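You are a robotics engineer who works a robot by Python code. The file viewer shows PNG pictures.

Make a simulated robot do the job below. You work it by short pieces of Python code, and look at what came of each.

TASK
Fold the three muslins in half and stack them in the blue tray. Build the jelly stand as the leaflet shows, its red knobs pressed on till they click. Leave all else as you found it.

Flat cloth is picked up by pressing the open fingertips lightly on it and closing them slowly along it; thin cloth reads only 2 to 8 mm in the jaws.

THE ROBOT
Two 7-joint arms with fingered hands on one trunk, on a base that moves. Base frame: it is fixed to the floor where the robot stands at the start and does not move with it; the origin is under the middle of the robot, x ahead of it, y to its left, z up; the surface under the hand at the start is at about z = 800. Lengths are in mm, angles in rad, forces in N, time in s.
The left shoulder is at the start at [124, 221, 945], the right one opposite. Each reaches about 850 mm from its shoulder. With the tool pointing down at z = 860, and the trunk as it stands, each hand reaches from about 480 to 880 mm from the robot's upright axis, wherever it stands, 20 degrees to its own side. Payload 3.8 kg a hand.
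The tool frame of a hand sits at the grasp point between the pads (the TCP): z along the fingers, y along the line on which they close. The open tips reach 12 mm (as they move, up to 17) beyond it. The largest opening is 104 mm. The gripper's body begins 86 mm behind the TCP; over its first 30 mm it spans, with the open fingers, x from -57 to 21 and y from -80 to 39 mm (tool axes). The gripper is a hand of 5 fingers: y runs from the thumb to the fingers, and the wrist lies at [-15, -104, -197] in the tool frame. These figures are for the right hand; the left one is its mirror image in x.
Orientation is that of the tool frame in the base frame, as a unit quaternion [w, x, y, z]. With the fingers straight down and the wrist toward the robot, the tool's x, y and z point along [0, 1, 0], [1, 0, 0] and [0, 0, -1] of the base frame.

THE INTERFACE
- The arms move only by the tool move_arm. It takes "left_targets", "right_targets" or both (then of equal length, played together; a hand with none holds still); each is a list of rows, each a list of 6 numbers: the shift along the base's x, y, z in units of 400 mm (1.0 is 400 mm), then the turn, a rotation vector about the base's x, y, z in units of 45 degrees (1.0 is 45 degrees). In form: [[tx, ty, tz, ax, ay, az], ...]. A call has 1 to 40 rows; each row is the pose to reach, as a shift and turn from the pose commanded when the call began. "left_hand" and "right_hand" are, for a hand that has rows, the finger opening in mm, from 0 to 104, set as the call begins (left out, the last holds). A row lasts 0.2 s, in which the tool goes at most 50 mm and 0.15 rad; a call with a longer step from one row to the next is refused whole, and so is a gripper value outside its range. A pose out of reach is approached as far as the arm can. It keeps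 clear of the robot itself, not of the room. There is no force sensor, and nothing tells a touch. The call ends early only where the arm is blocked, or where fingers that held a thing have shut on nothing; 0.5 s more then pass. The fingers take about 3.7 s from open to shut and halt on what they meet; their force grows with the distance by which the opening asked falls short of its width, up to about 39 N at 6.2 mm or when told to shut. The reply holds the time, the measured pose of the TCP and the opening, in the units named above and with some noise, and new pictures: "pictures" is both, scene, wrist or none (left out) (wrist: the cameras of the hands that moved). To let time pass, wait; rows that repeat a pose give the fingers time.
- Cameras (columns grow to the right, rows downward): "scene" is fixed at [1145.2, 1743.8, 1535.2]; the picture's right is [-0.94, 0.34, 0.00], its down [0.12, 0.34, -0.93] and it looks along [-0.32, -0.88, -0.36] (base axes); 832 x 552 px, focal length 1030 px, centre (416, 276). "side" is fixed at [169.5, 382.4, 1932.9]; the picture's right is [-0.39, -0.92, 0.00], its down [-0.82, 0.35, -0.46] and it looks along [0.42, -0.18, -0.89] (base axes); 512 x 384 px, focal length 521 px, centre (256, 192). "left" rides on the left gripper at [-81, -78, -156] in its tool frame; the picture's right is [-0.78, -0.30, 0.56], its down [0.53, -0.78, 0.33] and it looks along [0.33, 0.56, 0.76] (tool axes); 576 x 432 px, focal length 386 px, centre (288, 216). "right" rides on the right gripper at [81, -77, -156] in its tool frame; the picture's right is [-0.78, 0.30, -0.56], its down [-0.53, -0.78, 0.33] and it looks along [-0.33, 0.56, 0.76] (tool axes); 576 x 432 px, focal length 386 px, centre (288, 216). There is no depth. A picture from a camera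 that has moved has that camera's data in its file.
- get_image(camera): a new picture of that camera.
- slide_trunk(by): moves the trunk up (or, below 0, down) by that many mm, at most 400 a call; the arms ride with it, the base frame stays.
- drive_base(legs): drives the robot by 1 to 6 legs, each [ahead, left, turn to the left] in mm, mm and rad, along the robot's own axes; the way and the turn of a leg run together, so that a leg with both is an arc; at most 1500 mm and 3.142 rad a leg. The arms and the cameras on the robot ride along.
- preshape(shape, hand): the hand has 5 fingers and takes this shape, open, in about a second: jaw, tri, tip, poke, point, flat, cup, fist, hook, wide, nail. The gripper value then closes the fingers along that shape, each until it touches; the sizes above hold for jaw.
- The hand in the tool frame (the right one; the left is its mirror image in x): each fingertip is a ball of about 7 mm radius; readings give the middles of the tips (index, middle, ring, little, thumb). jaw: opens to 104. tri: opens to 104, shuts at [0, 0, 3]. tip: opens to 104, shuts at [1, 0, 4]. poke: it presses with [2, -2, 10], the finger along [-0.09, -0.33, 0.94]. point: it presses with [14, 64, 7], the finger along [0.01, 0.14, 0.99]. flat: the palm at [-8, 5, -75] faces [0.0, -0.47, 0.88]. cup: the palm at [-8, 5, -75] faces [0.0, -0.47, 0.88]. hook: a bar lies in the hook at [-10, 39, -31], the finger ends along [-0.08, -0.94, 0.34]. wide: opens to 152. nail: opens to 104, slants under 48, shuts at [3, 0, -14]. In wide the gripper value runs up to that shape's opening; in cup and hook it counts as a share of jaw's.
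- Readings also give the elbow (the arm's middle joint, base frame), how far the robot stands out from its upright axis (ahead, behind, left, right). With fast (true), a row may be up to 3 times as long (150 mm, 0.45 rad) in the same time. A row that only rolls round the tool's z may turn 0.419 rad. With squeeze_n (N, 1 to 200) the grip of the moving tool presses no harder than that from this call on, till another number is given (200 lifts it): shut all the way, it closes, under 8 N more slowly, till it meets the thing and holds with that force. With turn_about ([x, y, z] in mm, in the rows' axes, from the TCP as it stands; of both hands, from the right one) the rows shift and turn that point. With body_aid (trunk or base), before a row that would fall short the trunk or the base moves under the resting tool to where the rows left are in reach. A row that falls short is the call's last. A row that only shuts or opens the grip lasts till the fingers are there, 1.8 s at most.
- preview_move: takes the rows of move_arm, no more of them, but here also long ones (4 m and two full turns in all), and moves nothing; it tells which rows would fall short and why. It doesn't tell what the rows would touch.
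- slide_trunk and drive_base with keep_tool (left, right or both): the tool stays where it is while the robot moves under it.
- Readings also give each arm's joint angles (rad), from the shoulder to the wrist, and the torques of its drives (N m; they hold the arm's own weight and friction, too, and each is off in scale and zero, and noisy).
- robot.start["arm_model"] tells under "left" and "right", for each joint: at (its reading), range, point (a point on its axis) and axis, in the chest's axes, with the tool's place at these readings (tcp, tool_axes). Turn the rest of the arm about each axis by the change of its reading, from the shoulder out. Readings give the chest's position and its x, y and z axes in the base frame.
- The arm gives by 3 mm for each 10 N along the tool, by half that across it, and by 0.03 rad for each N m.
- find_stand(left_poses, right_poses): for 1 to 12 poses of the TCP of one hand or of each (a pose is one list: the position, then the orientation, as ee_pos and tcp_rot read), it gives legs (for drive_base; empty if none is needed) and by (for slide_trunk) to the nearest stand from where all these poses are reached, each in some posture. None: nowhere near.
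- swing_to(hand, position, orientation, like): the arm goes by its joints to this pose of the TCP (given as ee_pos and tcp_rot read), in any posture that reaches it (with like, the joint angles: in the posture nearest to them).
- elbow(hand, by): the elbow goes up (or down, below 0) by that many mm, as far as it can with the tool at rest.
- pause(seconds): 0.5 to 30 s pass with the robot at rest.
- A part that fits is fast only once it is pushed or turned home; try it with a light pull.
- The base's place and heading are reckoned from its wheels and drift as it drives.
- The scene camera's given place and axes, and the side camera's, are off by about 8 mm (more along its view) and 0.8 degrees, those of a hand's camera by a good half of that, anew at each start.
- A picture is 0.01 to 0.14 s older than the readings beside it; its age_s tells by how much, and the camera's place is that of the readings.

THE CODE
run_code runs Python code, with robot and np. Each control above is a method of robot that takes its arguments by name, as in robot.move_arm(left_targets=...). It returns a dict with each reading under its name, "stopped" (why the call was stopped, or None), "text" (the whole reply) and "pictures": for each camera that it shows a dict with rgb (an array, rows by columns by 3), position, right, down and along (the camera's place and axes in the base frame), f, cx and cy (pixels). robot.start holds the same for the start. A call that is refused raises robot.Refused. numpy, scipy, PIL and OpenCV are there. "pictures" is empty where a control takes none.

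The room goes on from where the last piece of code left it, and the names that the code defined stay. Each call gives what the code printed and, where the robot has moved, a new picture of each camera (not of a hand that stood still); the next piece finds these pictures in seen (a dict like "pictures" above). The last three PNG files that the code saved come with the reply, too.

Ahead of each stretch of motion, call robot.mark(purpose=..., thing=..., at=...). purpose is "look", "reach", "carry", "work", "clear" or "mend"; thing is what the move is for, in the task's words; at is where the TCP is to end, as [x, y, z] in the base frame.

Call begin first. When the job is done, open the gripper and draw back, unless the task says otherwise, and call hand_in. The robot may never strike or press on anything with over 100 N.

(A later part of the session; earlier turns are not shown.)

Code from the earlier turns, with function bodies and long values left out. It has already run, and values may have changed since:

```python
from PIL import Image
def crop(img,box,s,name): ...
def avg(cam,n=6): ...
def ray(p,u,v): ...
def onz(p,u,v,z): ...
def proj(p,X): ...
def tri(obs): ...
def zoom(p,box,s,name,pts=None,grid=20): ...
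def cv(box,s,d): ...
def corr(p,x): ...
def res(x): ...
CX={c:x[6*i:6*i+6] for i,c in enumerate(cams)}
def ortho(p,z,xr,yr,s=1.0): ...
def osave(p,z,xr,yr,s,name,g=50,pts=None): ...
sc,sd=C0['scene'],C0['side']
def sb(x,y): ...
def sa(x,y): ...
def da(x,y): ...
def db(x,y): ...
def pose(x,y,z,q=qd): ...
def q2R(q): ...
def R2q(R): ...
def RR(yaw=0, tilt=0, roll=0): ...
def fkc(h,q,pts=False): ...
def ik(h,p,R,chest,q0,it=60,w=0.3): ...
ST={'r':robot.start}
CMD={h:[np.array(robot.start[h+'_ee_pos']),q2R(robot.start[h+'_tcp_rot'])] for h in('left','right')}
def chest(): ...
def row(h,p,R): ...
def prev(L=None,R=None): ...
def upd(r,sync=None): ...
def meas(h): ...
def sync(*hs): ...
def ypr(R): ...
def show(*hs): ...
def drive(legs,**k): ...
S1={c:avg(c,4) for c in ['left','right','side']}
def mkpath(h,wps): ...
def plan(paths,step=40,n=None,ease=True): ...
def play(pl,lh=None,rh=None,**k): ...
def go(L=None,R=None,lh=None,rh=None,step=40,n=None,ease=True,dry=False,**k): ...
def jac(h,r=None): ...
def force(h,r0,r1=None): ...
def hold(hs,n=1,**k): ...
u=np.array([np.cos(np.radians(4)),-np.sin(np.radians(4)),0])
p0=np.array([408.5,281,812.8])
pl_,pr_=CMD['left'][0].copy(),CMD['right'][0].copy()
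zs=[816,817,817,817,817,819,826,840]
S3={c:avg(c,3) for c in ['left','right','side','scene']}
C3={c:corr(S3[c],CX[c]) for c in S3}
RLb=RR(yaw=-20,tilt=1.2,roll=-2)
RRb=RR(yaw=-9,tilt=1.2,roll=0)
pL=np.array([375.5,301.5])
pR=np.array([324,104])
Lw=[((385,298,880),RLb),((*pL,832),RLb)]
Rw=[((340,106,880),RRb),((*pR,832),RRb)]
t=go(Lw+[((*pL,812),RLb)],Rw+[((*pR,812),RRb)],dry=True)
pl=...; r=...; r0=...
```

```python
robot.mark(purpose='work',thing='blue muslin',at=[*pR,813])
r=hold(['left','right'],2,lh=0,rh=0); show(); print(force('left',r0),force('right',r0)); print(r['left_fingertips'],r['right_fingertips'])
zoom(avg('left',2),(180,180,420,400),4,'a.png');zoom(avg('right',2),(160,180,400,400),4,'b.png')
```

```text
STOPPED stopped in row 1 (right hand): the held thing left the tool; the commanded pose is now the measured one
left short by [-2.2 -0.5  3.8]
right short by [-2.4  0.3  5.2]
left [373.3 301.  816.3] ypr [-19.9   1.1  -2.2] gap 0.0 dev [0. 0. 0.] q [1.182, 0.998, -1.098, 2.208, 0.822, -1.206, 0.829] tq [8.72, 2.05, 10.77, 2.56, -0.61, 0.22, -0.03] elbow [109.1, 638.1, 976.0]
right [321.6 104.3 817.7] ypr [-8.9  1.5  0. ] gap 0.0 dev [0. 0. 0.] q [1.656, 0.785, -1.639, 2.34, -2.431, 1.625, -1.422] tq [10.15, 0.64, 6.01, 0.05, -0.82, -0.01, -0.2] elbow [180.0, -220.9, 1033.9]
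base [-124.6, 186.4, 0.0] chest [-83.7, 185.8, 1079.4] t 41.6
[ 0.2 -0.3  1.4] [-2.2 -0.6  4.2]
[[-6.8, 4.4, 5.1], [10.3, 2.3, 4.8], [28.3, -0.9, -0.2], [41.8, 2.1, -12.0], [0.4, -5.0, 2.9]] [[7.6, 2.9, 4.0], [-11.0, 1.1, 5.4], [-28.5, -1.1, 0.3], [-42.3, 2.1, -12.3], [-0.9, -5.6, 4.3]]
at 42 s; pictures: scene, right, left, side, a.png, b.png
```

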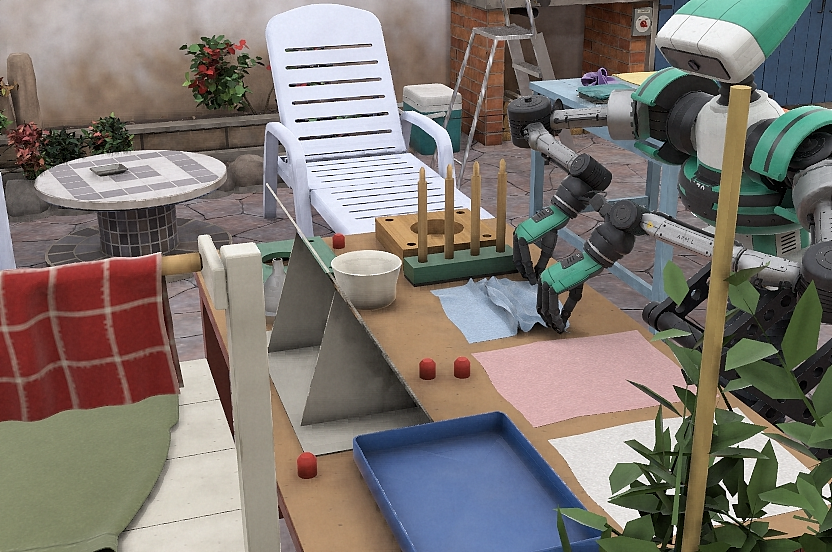

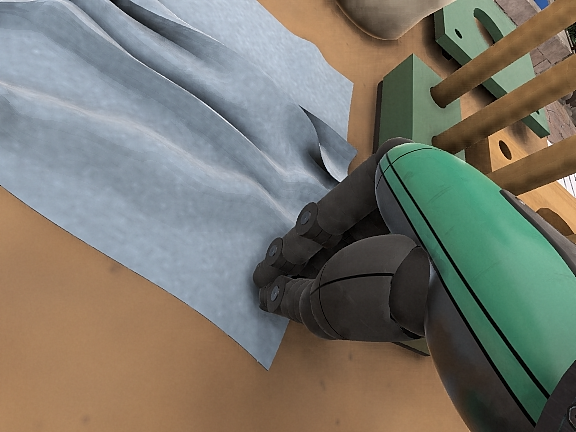

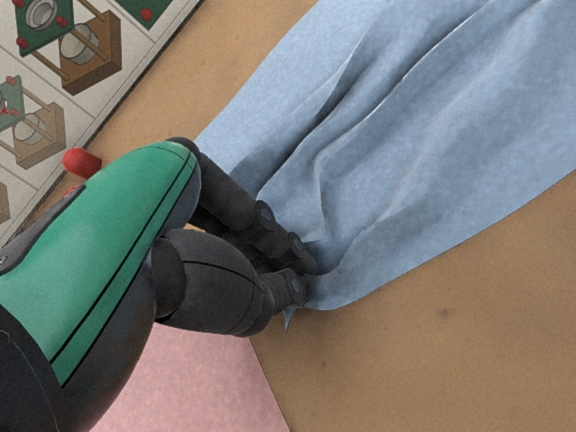

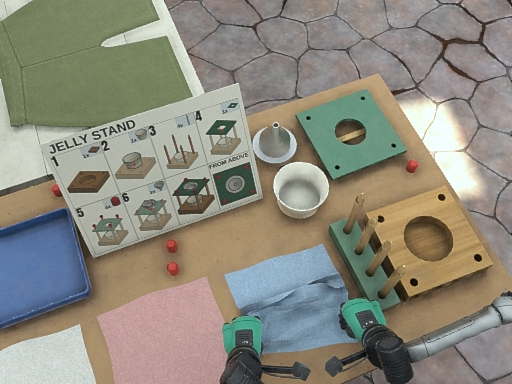

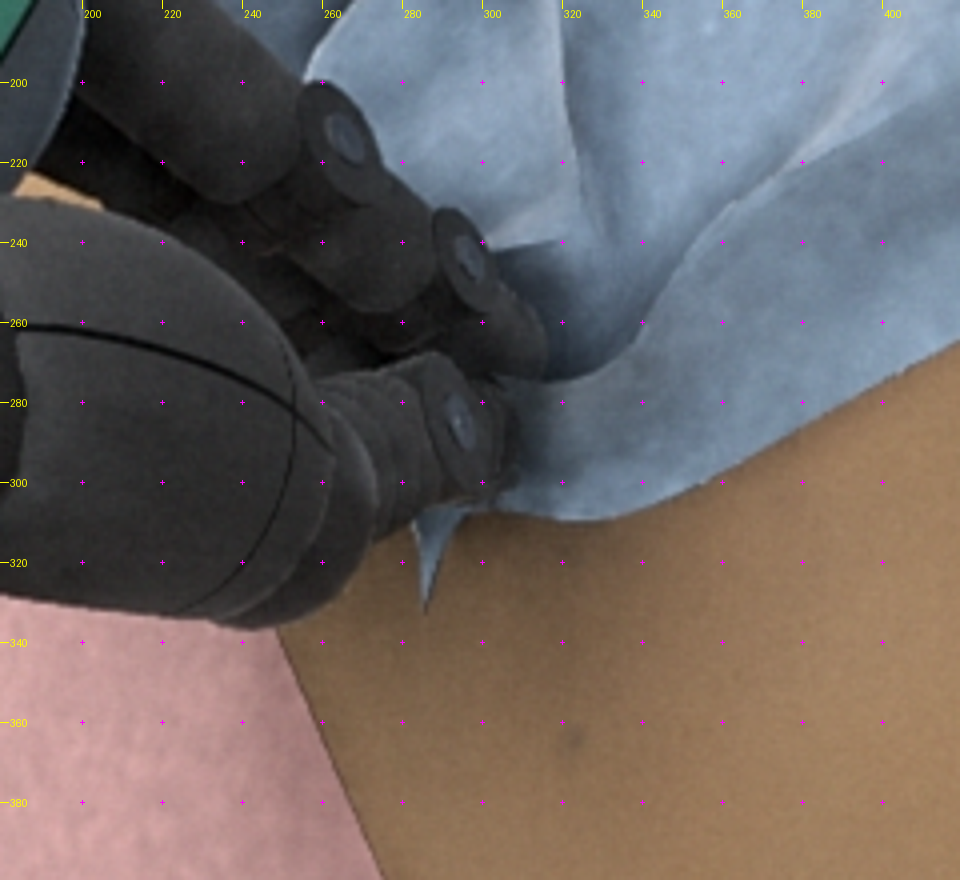

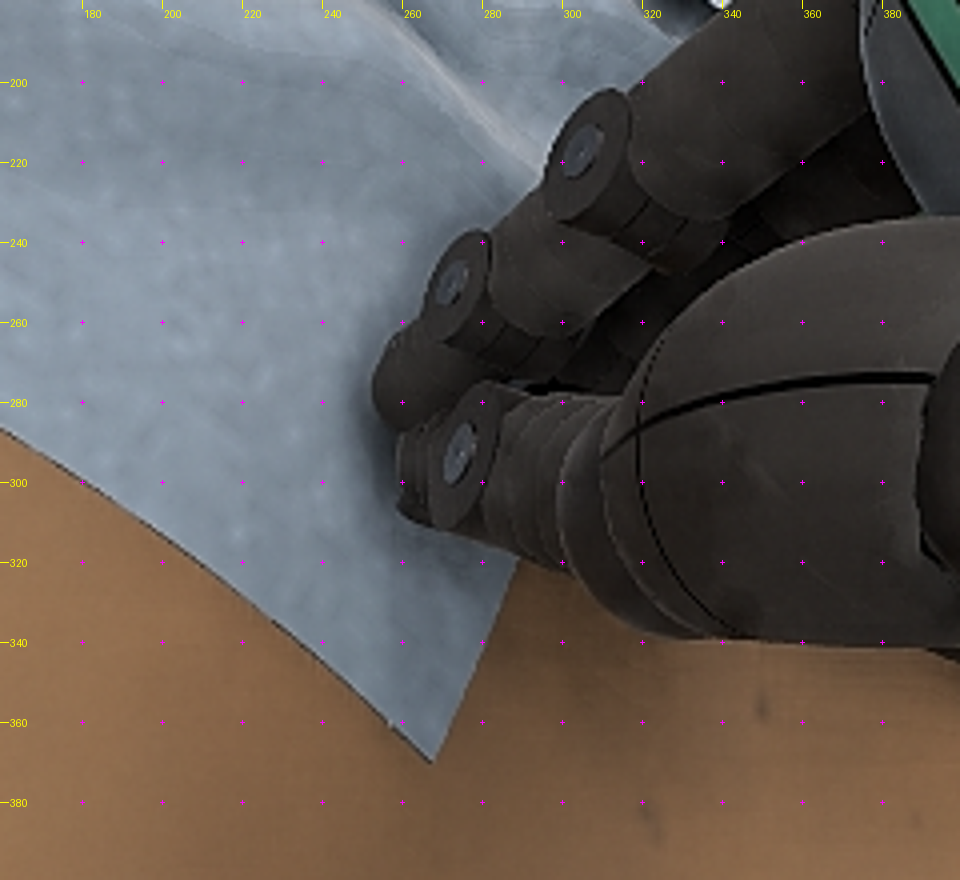

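```python
robot.mark(purpose='mend',thing='blue muslin',at=[335,104,832])
RRb=RR(yaw=-9,tilt=0.3,roll=1.5)
pl={'left':[((373.3,301,z),RLb) for z in (820,825,830,834,836,836)],'right':[((x,104,z),RRb) for x,z in ((322,823),(324,829),(328,832),(332,832),(335,832),(336,832))]}
r=play(pl,rh=56); show(); print(r['left_fingertips'],r['right_fingertips'])
S3={c:avg(c,3) for c in ['left','right','side','scene']}
C3={c:corr(S3[c],CX[c]) for c in S3}
zoom(S3['left'],(180,180,420,400),4,'a.png');zoom(S3['scene'],(400,220,640,360),6,'b.png')
osave(C3['right'],803,(240,480),(40,280),4,'c.png',g=20)
```

```text
left [373.5 300.9 835.5] ypr [-19.9   1.1  -2.2] gap 0.0 dev [ 0.2 -0.1 -0.5] q [1.211, 0.997, -1.07, 2.22, 0.869, -1.244, 0.819] tq [9.17, 1.41, 11.27, 2.26, -0.64, 0.31, 0.04] elbow [112.0, 638.0, 980.9]
right [337.5 103.7 830.2] ypr [-8.9  0.3  1.4] gap 55.6 dev [ 1.5 -0.3 -1.8] q [1.674, 0.803, -1.595, 2.299, -2.367, 1.581, -1.471] tq [10.6, 0.24, 6.84, 0.55, -0.76, -0.07, -0.23] elbow [178.0, -225.1, 1040.1]
base [-124.6, 186.4, 0.0] chest [-83.3, 185.7, 1079.5] t 43.5
[[-6.8, 4.4, 5.1], [10.3, 2.3, 4.8], [28.3, -0.9, -0.2], [41.8, 2.1, -12.0], [0.4, -5.0, 2.9]] [[5.3, 35.3, 3.6], [-11.6, 34.8, 4.0], [-27.9, 36.1, 0.0], [-43.2, 37.3, -12.0], [-0.1, -35.5, 3.3]]
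at 43 s; pictures: scene, right, left, side, a.png, b.png, c.png
```

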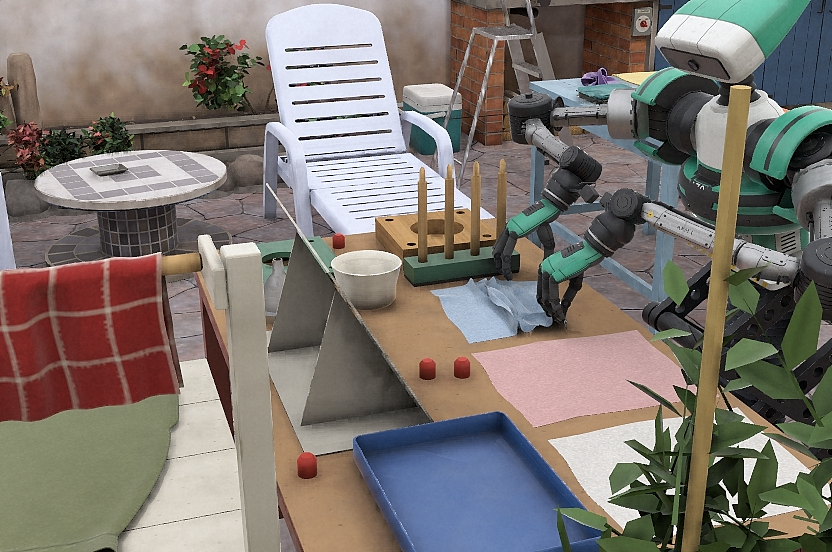

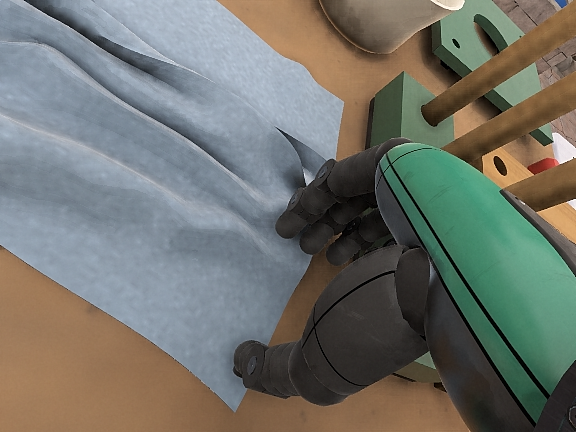

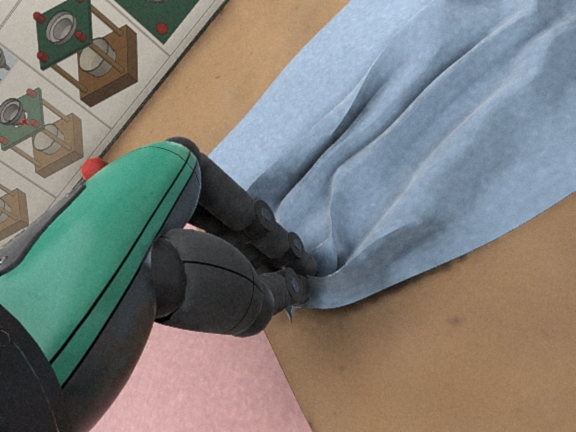

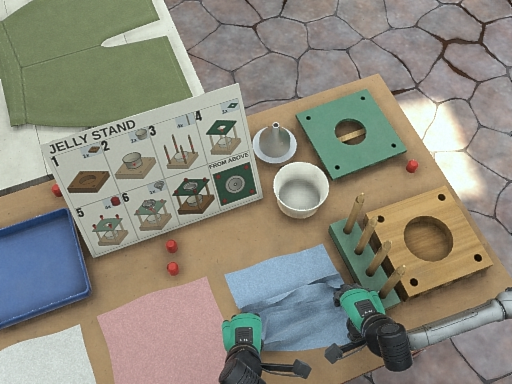

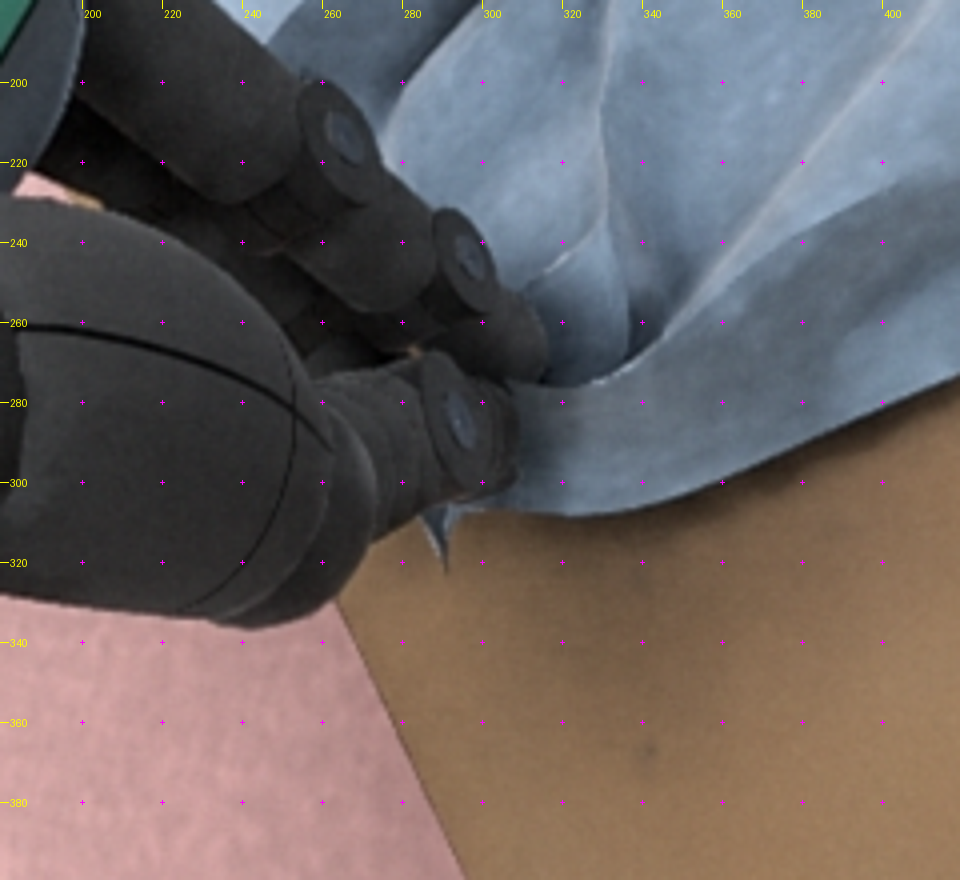

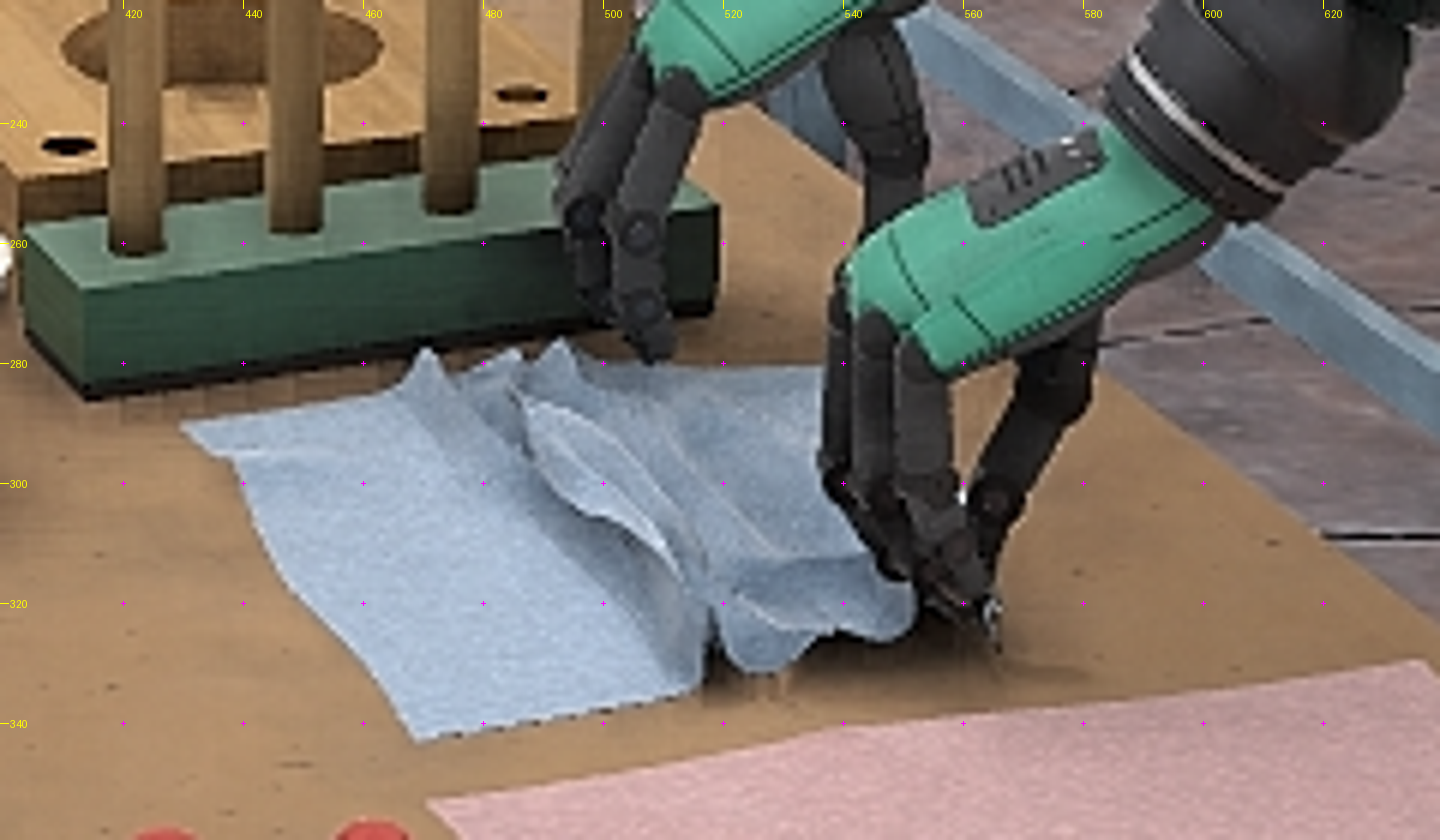

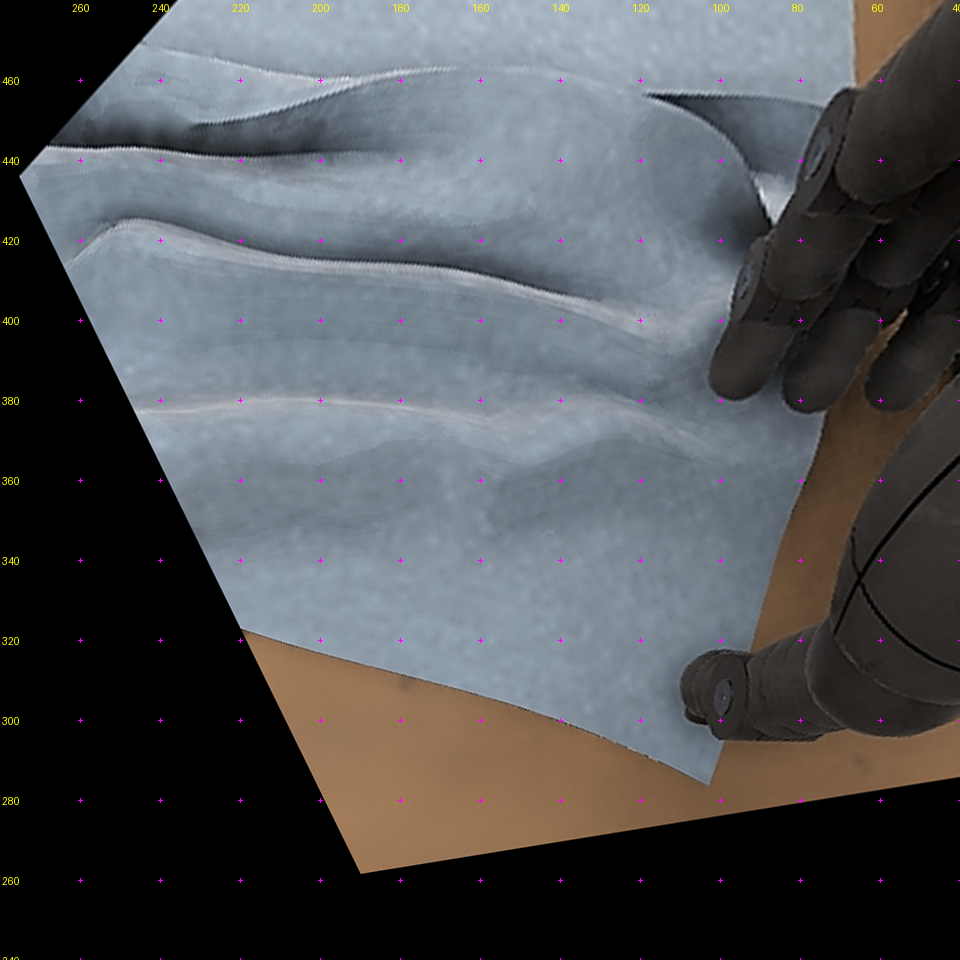

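```python
r0=ST['r']
RRb=RR(yaw=-13,tilt=0.3,roll=1.5); pR=np.array([329.5,112.5])
robot.mark(purpose='reach',thing='blue muslin',at=[*pR,811])
pl={'right':[((332,109,828),RR(yaw=-11,tilt=.3,roll=1.5))]+[((*pR,z),RRb) for z in (821,814,810)]}
r=play(pl); show('right'); print(force('right',r0)); print(r['right_fingertips'])
robot.mark(purpose='work',thing='blue muslin',at=[*pR,811])
fr=[robot.get_image(camera='right')['pictures']['right']]
r=play({'right':[((*pR,809.5),RRb)]},rh=0); print(r['clock'],r['right_finger_gap'],r['right_fingertips'])
for i in range(7):
    g=robot.get_image(camera='right'); fr.append(g['pictures']['right']); print(g['taken'],end=' ')
def strip(frs,box,name,s=2,cols=4):
    ims=[np.array(Image.fromarray(f['rgb']).crop(box).resize((int((box[2]-box[0])*s),int((box[3]-box[1])*s)),Image.BICUBIC)) for f in frs]
    while len(ims)%cols: ims.append(ims[0]*0)
    Image.fromarray(np.vstack([np.hstack(ims[i:i+cols]) for i in range(0,len(ims),cols)])).save(name)
strip(fr,(170,180,360,410),'a.png')
```

```text
right [331.1 112.3 815.8] ypr [-13.1   0.6   1.7] gap 56.5 dev [ 1.6 -0.2  5.8] q [1.641, 0.742, -1.62, 2.283, -2.414, 1.641, -1.363] tq [6.56, 0.72, 1.18, 0.54, 0.75, -0.23, -0.26] elbow [187.9, -210.9, 1031.1]
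base [-124.6, 186.4, 0.0] chest [-84.3, 185.8, 1079.7] t 44.7
[ 1.  -0.1 12.4]
[[5.3, 35.3, 3.6], [-11.0, 35.0, 2.8], [-27.9, 36.1, 0.0], [-43.2, 37.3, -12.0], [-0.4, -37.1, 2.4]]
46.5 19.3 [[7.1, 6.7, 0.3], [-10.7, 11.6, -0.5], [-27.7, 23.1, 1.5], [-42.7, 18.7, -12.2], [1.4, 3.9, -5.9]]
at 47 s; pictures: scene, right, side, a.png
```

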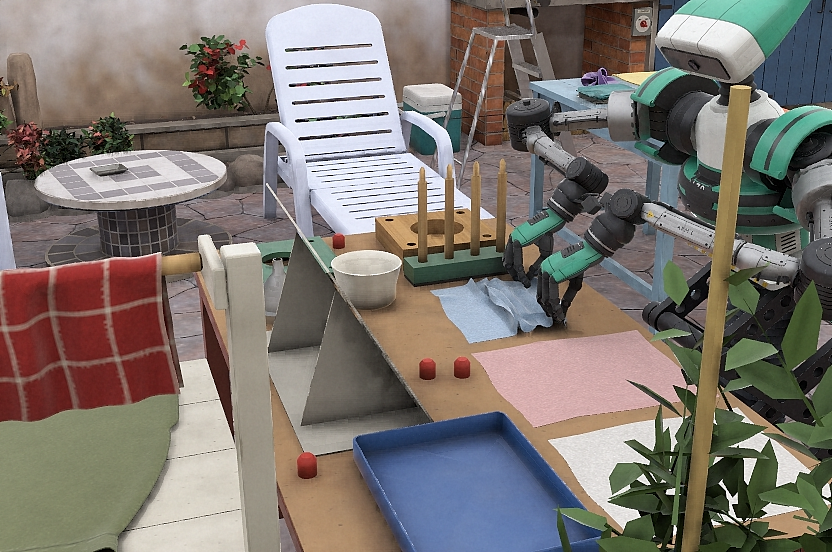

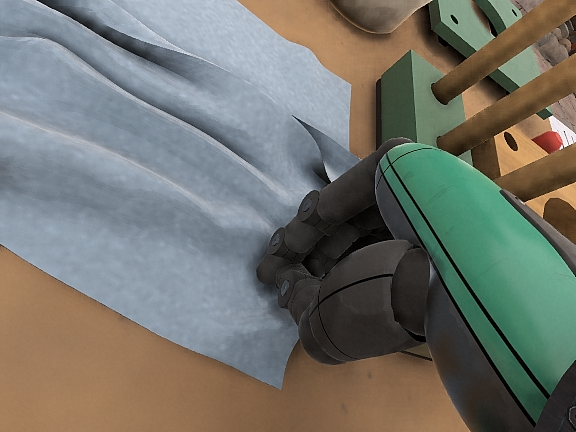

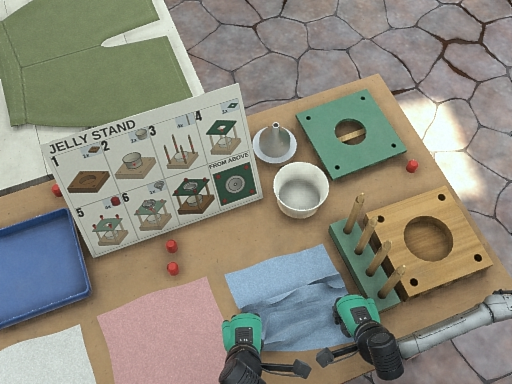

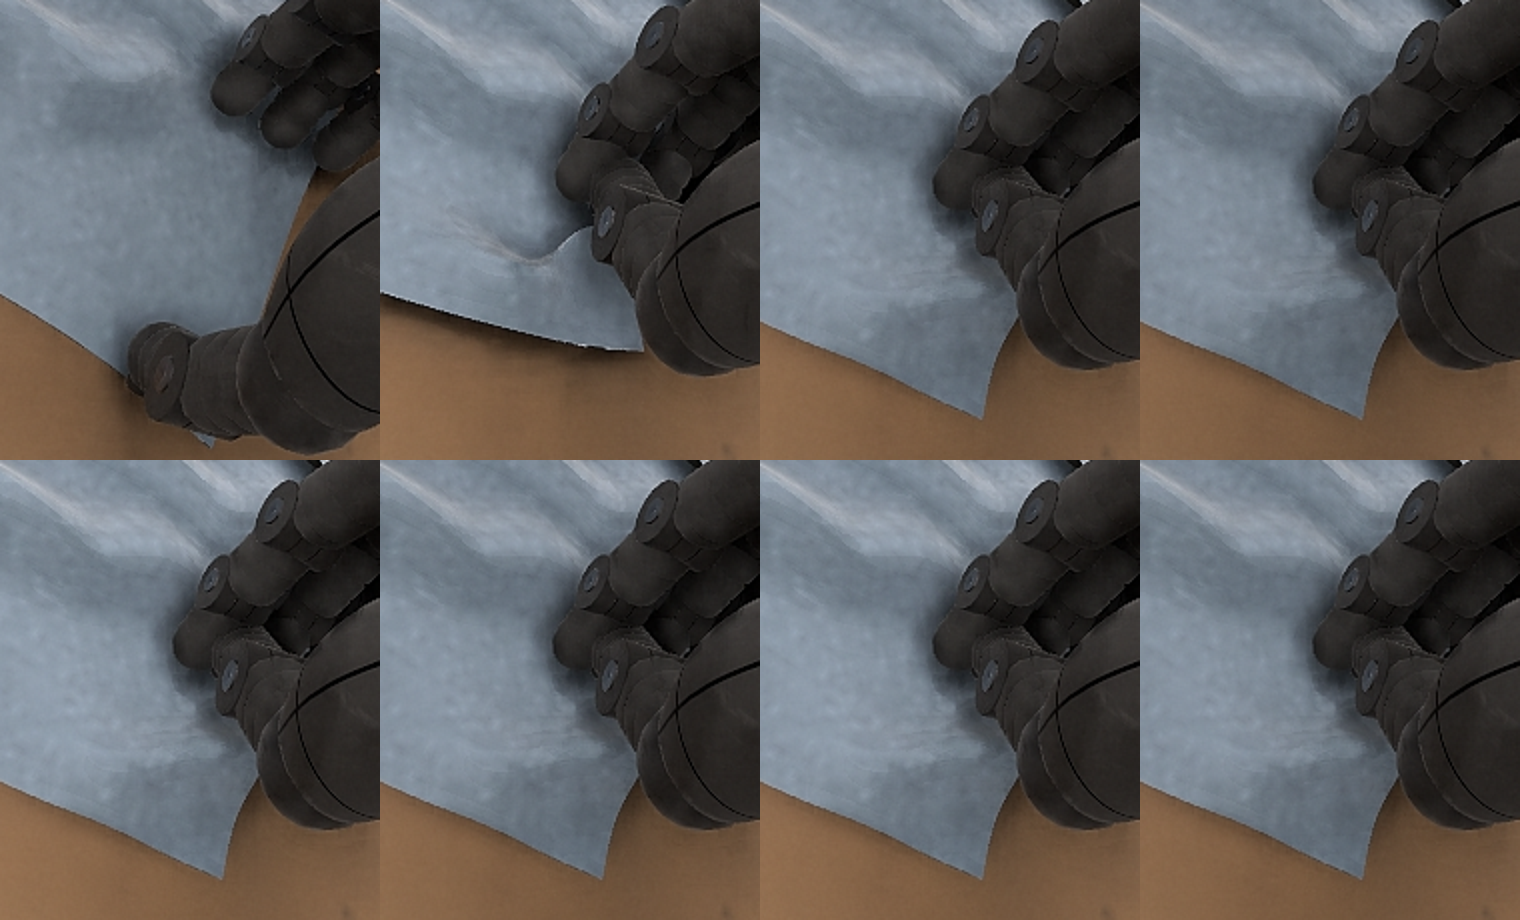

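```python
robot.mark(purpose='mend',thing='blue muslin',at=[334,113,828])
pl={'right':[((x,112.5,z),RRb) for x,z in ((330,818),(330,825),(331,828),(332,829),(333,829),(334,829),(334,828))]}
r=play(pl,rh=66,squeeze_n=5); r0=r; show('right'); print(r['right_fingertips'])
q=corr(avg('right',3),CX['right'])
osave(q,803,(240,480),(40,280),4,'c.png',g=20)
```

```text
right [335.8 112.  826.5] ypr [-12.9   0.3   1.5] gap 64.3 dev [ 1.8 -0.5 -1.5] q [1.662, 0.744, -1.595, 2.278, -2.374, 1.648, -1.386] tq [11.01, 1.05, 6.85, 1.09, -0.7, 0.1, -0.19] elbow [188.0, -211.1, 1035.9]
base [-124.6, 186.4, 0.0] chest [-83.3, 185.7, 1079.2] t 48.8
[[5.7, 40.4, 4.4], [-11.6, 40.7, 4.1], [-28.6, 39.5, -1.0], [-43.5, 42.8, -12.1], [0.1, -40.9, 3.4]]
at 49 s; pictures: scene, right, side, c.png
```

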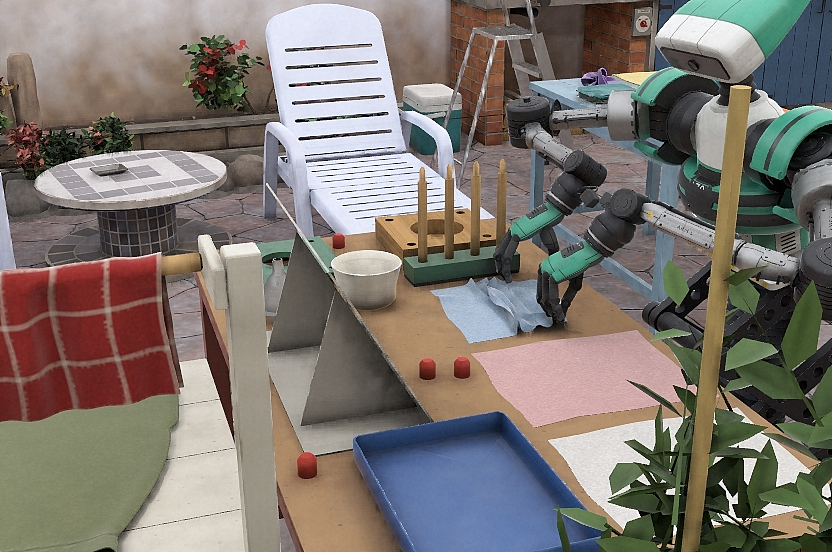

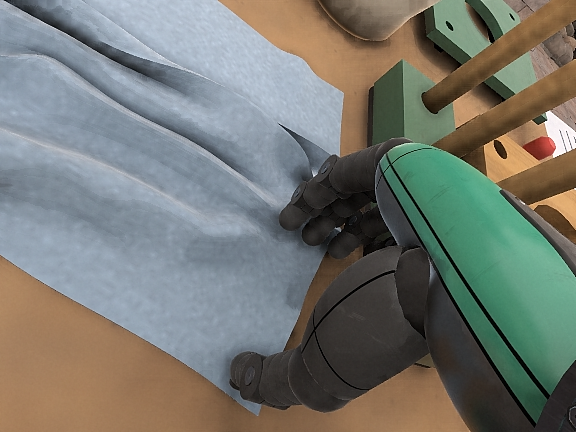

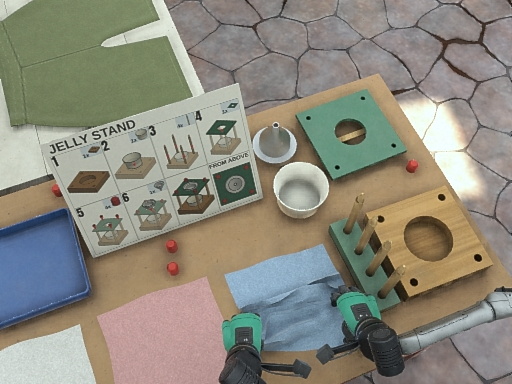

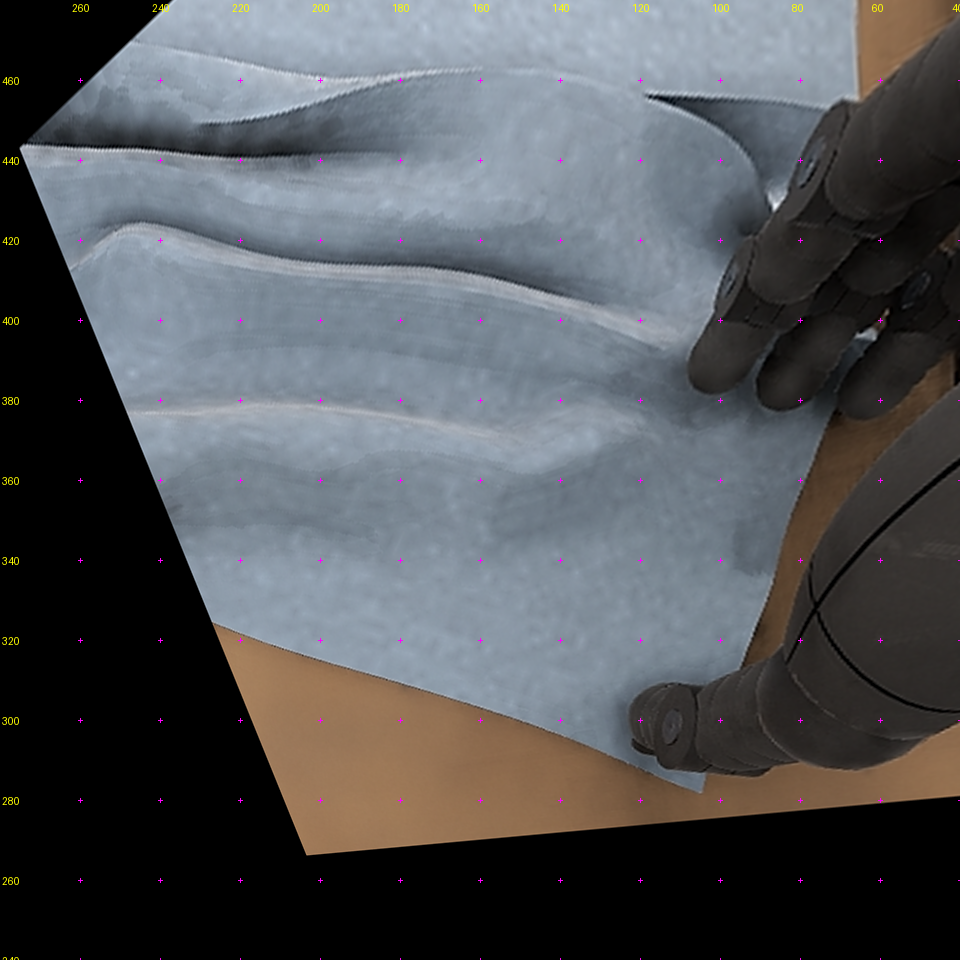

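```python
sync('right'); pR=np.array([335,112.5]); RRb=RR(yaw=-13,tilt=0.6,roll=1.5)
robot.mark(purpose='reach',thing='blue muslin',at=[*pR,815])
r=play({'right':[((*pR,z),RRb) for z in (820,816,814.3)]}); show('right'); print(force('right',r0)); print(r['right_fingertips'])
robot.mark(purpose='work',thing='blue muslin',at=[*pR,815])
fr=[robot.get_image(camera='right')['pictures']['right']]
r=play({'right':[((*pR,814.0),RRb)]},rh=0,squeeze_n=5); print(r['clock'],r['right_finger_gap'],r['right_fingertips'])
import time
for i in range(7):
    g=robot.get_image(camera='right'); fr.append(g['pictures']['right']); print(g['text'],end=' '); time.sleep(0.25)
strip(fr,(170,180,360,410),'a.png')
```

```text
right [334.9 112.6 815.9] ypr [-12.9   1.    1.4] gap 64.0 dev [-0.1  0.1  1.6] q [1.644, 0.737, -1.62, 2.274, -2.417, 1.641, -1.37] tq [9.62, 0.31, 5.59, 0.79, -0.45, -0.11, -0.17] elbow [189.0, -208.9, 1031.0]
base [-124.6, 186.4, 0.0] chest [-83.8, 185.7, 1079.3] t 49.6
[-0.6 -1.2  4. ]
[[5.7, 40.4, 4.4], [-11.0, 39.9, 3.8], [-28.6, 39.5, -1.0], [-43.5, 42.8, -12.1], [-0.1, -41.9, 3.2]]
53.6 4.2 [[6.0, -3.5, 1.8], [-10.8, 7.1, 2.1], [-28.1, -1.6, 0.7], [-43.0, 1.5, -11.9], [0.2, -17.7, 3.4]]
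taken taken taken taken taken taken taken
at 54 s; pictures: scene, right, side, a.png
```

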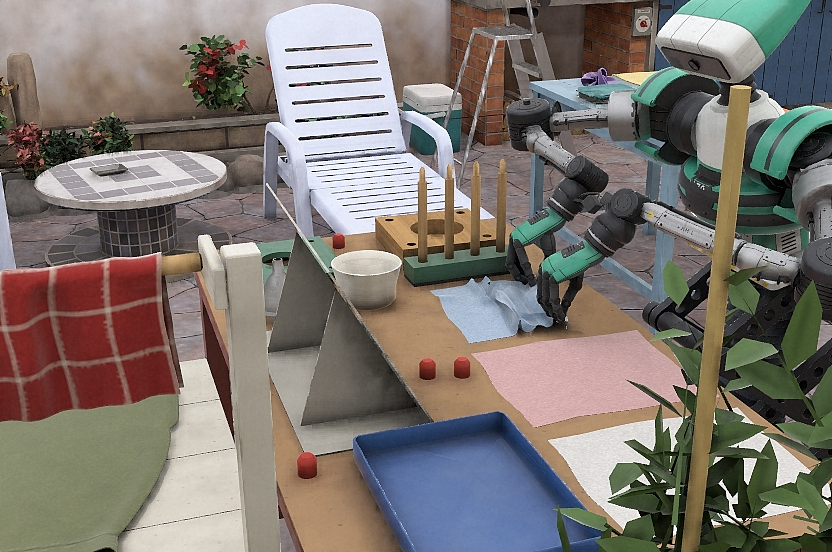

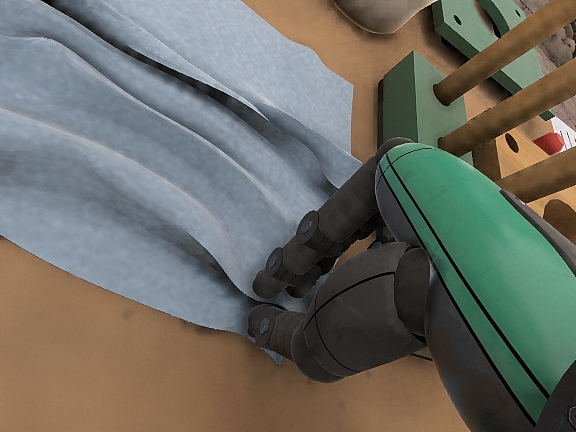

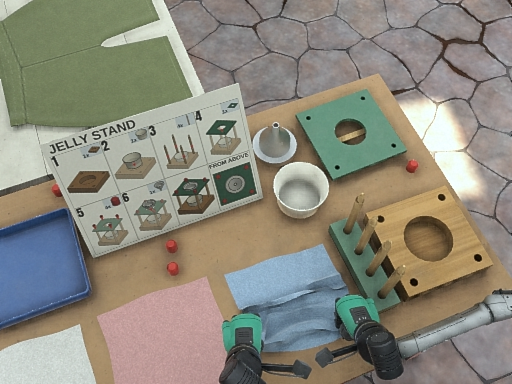

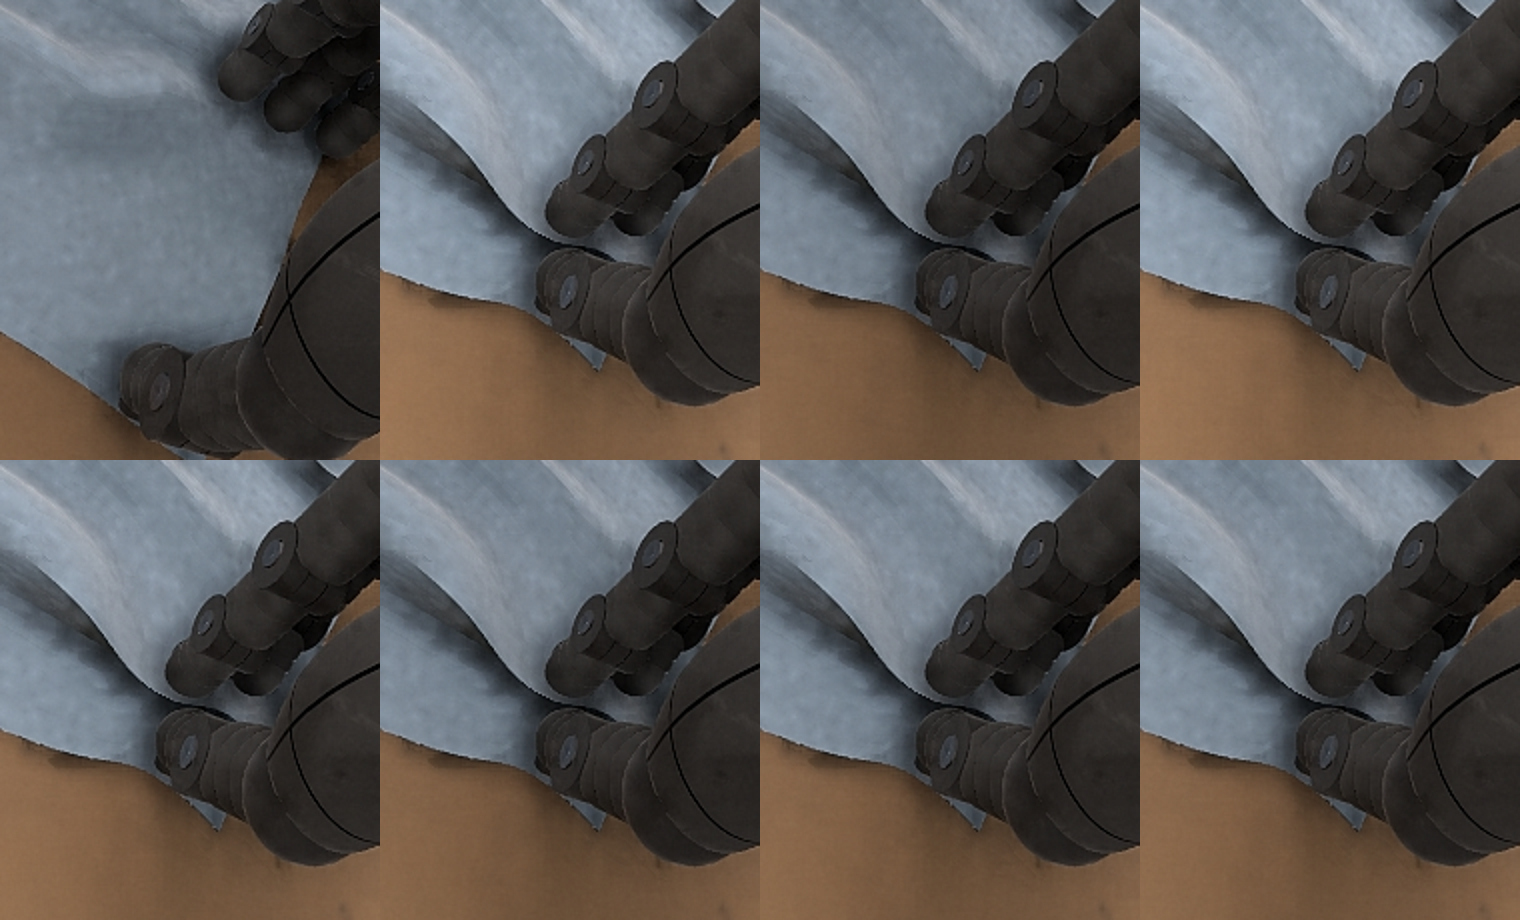

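```python
robot.mark(purpose='work',thing='blue muslin',at=[335,112,870])
sync('left')
r=play({'right':[((*pR,z),RRb) for z in (815,817,821,828,836)]},squeeze_n=10); show('right'); print(r['right_fingertips'])
r=go([((372,301,875),RR(yaw=-16,tilt=1,roll=-2))],[((345,110,875),RR(yaw=-7,tilt=1,roll=1.5))],step=15); show(); print(r['left_fingertips'],r['right_fingertips'])
zoom(avg('scene',3),(400,180,640,360),5,'b.png')
```

```text
right [334.1 112.9 835.8] ypr [-12.9   0.7   1.4] gap 2.1 dev [-0.9  0.4 -0.2] q [1.674, 0.738, -1.581, 2.288, -2.36, 1.669, -1.386] tq [10.86, 0.23, 6.65, 0.64, -0.77, -0.03, -0.25] elbow [188.9, -209.9, 1038.9]
base [-124.6, 186.4, 0.0] chest [-83.3, 185.7, 1079.4] t 55.8
[[5.0, -0.5, 2.4], [-10.5, 4.5, 3.4], [-28.1, -1.6, 0.7], [-43.0, 1.5, -11.9], [0.4, -12.6, 1.9]]
left [372.3 301.1 874.9] ypr [-16.1   1.1  -1.8] gap 0.0 dev [ 0.3  0.1 -0.1] q [1.281, 0.969, -1.018, 2.244, 0.915, -1.379, 0.885] tq [9.15, 1.6, 11.55, 2.08, -0.65, 0.24, 0.04] elbow [123.9, 633.1, 989.9]
right [343.9 110.5 874.7] ypr [-7.1  1.   1.6] gap 2.1 dev [-1.1  0.5 -0.3] q [1.738, 0.789, -1.508, 2.292, -2.262, 1.616, -1.536] tq [11.78, 0.68, 6.95, 0.32, -0.78, -0.1, -0.19] elbow [181.9, -220.9, 1057.0]
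base [-124.6, 186.4, 0.0] chest [-83.3, 185.7, 1079.3] t 57.1
[[-6.8, 4.4, 5.1], [10.3, 2.3, 4.8], [28.3, -0.9, -0.2], [41.8, 2.1, -12.0], [0.4, -5.0, 2.9]] [[5.0, -0.5, 2.4], [-10.5, 4.5, 3.4], [-28.1, -1.6, 0.7], [-43.0, 1.5, -11.9], [0.4, -12.6, 1.9]]
at 57 s; pictures: scene, right, left, side, b.png
```

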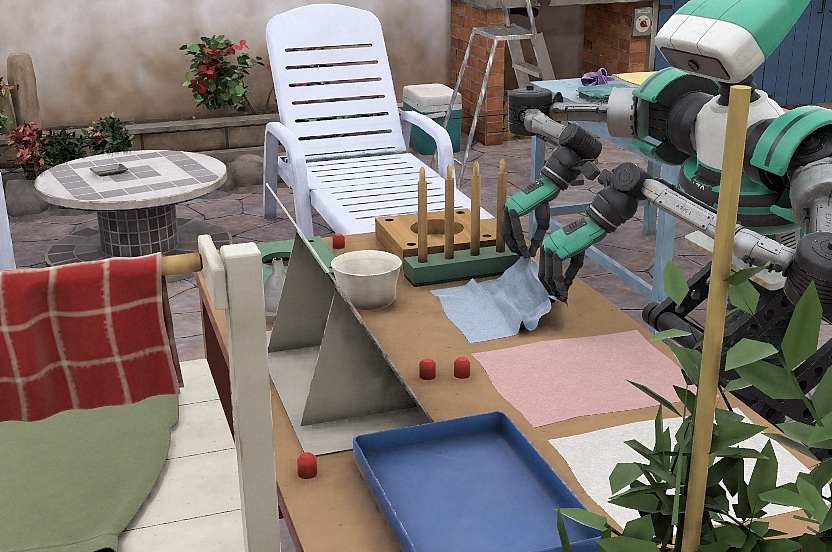

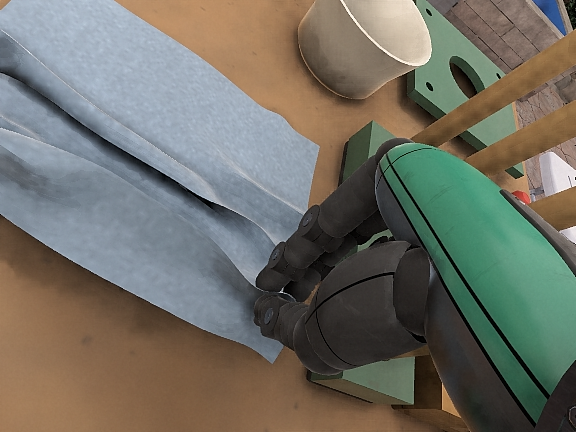

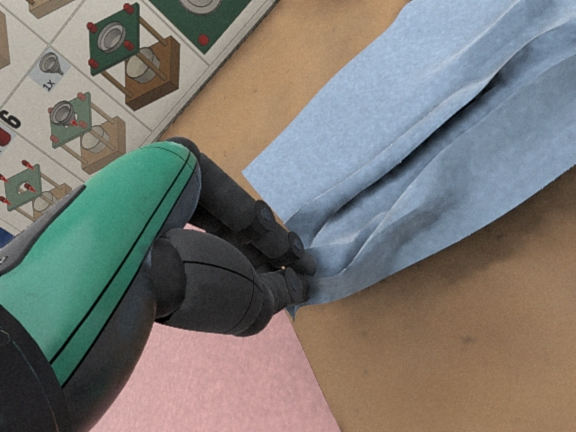

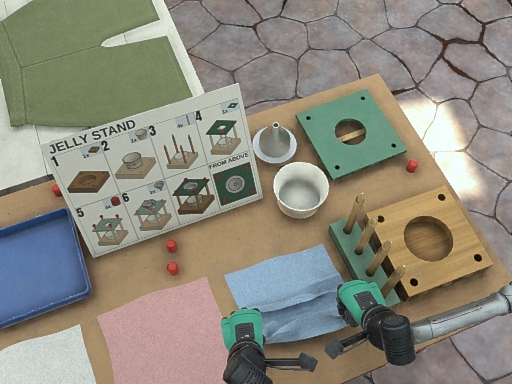

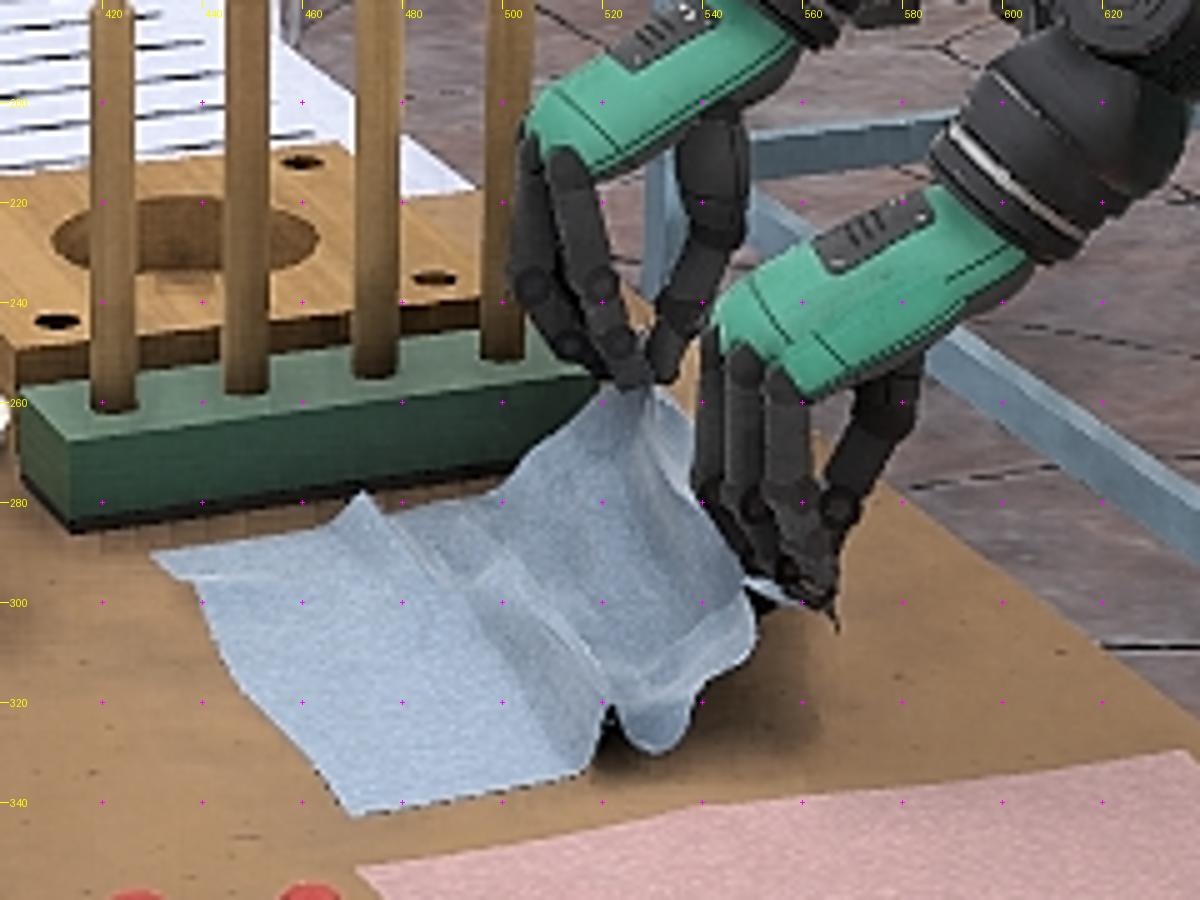

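```python
RLc=RR(yaw=-8,tilt=12,roll=-2); RRc=RR(yaw=6,tilt=12,roll=2)
Lw=[((400,308,980),RR(yaw=-12,tilt=6,roll=-2)),((450,316,1135),RLc)]; Rw=[((388,113,980),RR(yaw=0,tilt=6,roll=2)),((450,120,1135),RRc)]
t=go(Lw,Rw,dry=True,step=28)
if 'every row' in t:
    robot.mark(purpose='carry',thing='blue muslin',at=[450,120,1135])
    r=go(Lw,Rw,step=28); show(); print(r['left_fingertips'],r['right_fingertips'],r['stands out'])
    zoom(avg('scene',3),(400,60,640,360),3.5,'b.png')
q=corr(S1['left'],CX['left']); print([onz(q,u,v,798).round(0) for u,v in [(137,370),(142,430),(159,340),(167,430)]])
print('rack post',tri([(sc,241,300),(q,60,103)]))
```

```text
12 rows: every row is in reach
left fingertips at the last pose, as now bent (base frame): [[454.0, 308.0, 1131.0], [455.0, 325.0, 1131.0], [453.0, 344.0, 1134.0], [456.0, 358.0, 1146.0], [446.0, 318.0, 1131.0]]
right fingertips at the last pose, as now bent (base frame): [[449.0, 126.0, 1132.0], [456.0, 110.0, 1132.0], [451.0, 93.0, 1132.0], [453.0, 77.0, 1145.0], [437.0, 119.0, 1130.0]]
left [ 450.4  315.7 1134.8] ypr [-7.9 12.  -1.9] gap 0.0 dev [ 0.4 -0.3 -0.2] q [1.801, 0.689, -0.845, 1.812, 1.072, -1.691, 0.761] tq [11.92, 0.18, 10.74, 0.18, -0.82, 0.39, 0.05] elbow [194.0, 576.1, 1090.0]
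right [ 449.3  120.9 1134.2] ypr [ 5.6 12.2  2.3] gap 2.1 dev [-0.7  0.9 -0.8] q [2.087, 0.628, -1.211, 1.768, -1.963, 1.566, -2.143] tq [12.79, 0.82, 7.0, -1.43, -0.84, -0.7, -0.17] elbow [195.1, -184.0, 1152.1]
base [-124.6, 186.4, 0.0] chest [-83.7, 185.6, 1079.9] t 60.0
[[-6.8, 4.4, 5.1], [12.1, 2.7, 4.1], [28.3, -0.9, -0.2], [41.8, 2.1, -12.0], [1.6, -2.2, 0.7]] [[5.0, -0.5, 2.4], [-10.5, 4.5, 3.4], [-28.1, -1.6, 0.7], [-43.0, 1.5, -11.9], [0.4, -12.6, 1.9]] [620.0, 390.0, 470.0, 440.0]
[array([526., 943., 798.]), array([437., 942., 798.]), array([551., 886., 798.]), array([421., 890., 798.])]
rack post (array([ 944.19270699,  783.82985177, 1063.15961382]), [array([49.2, 57. ]), array([-25.9, -50.4])])
at 61 s; pictures: scene, right, left, side, b.png
```

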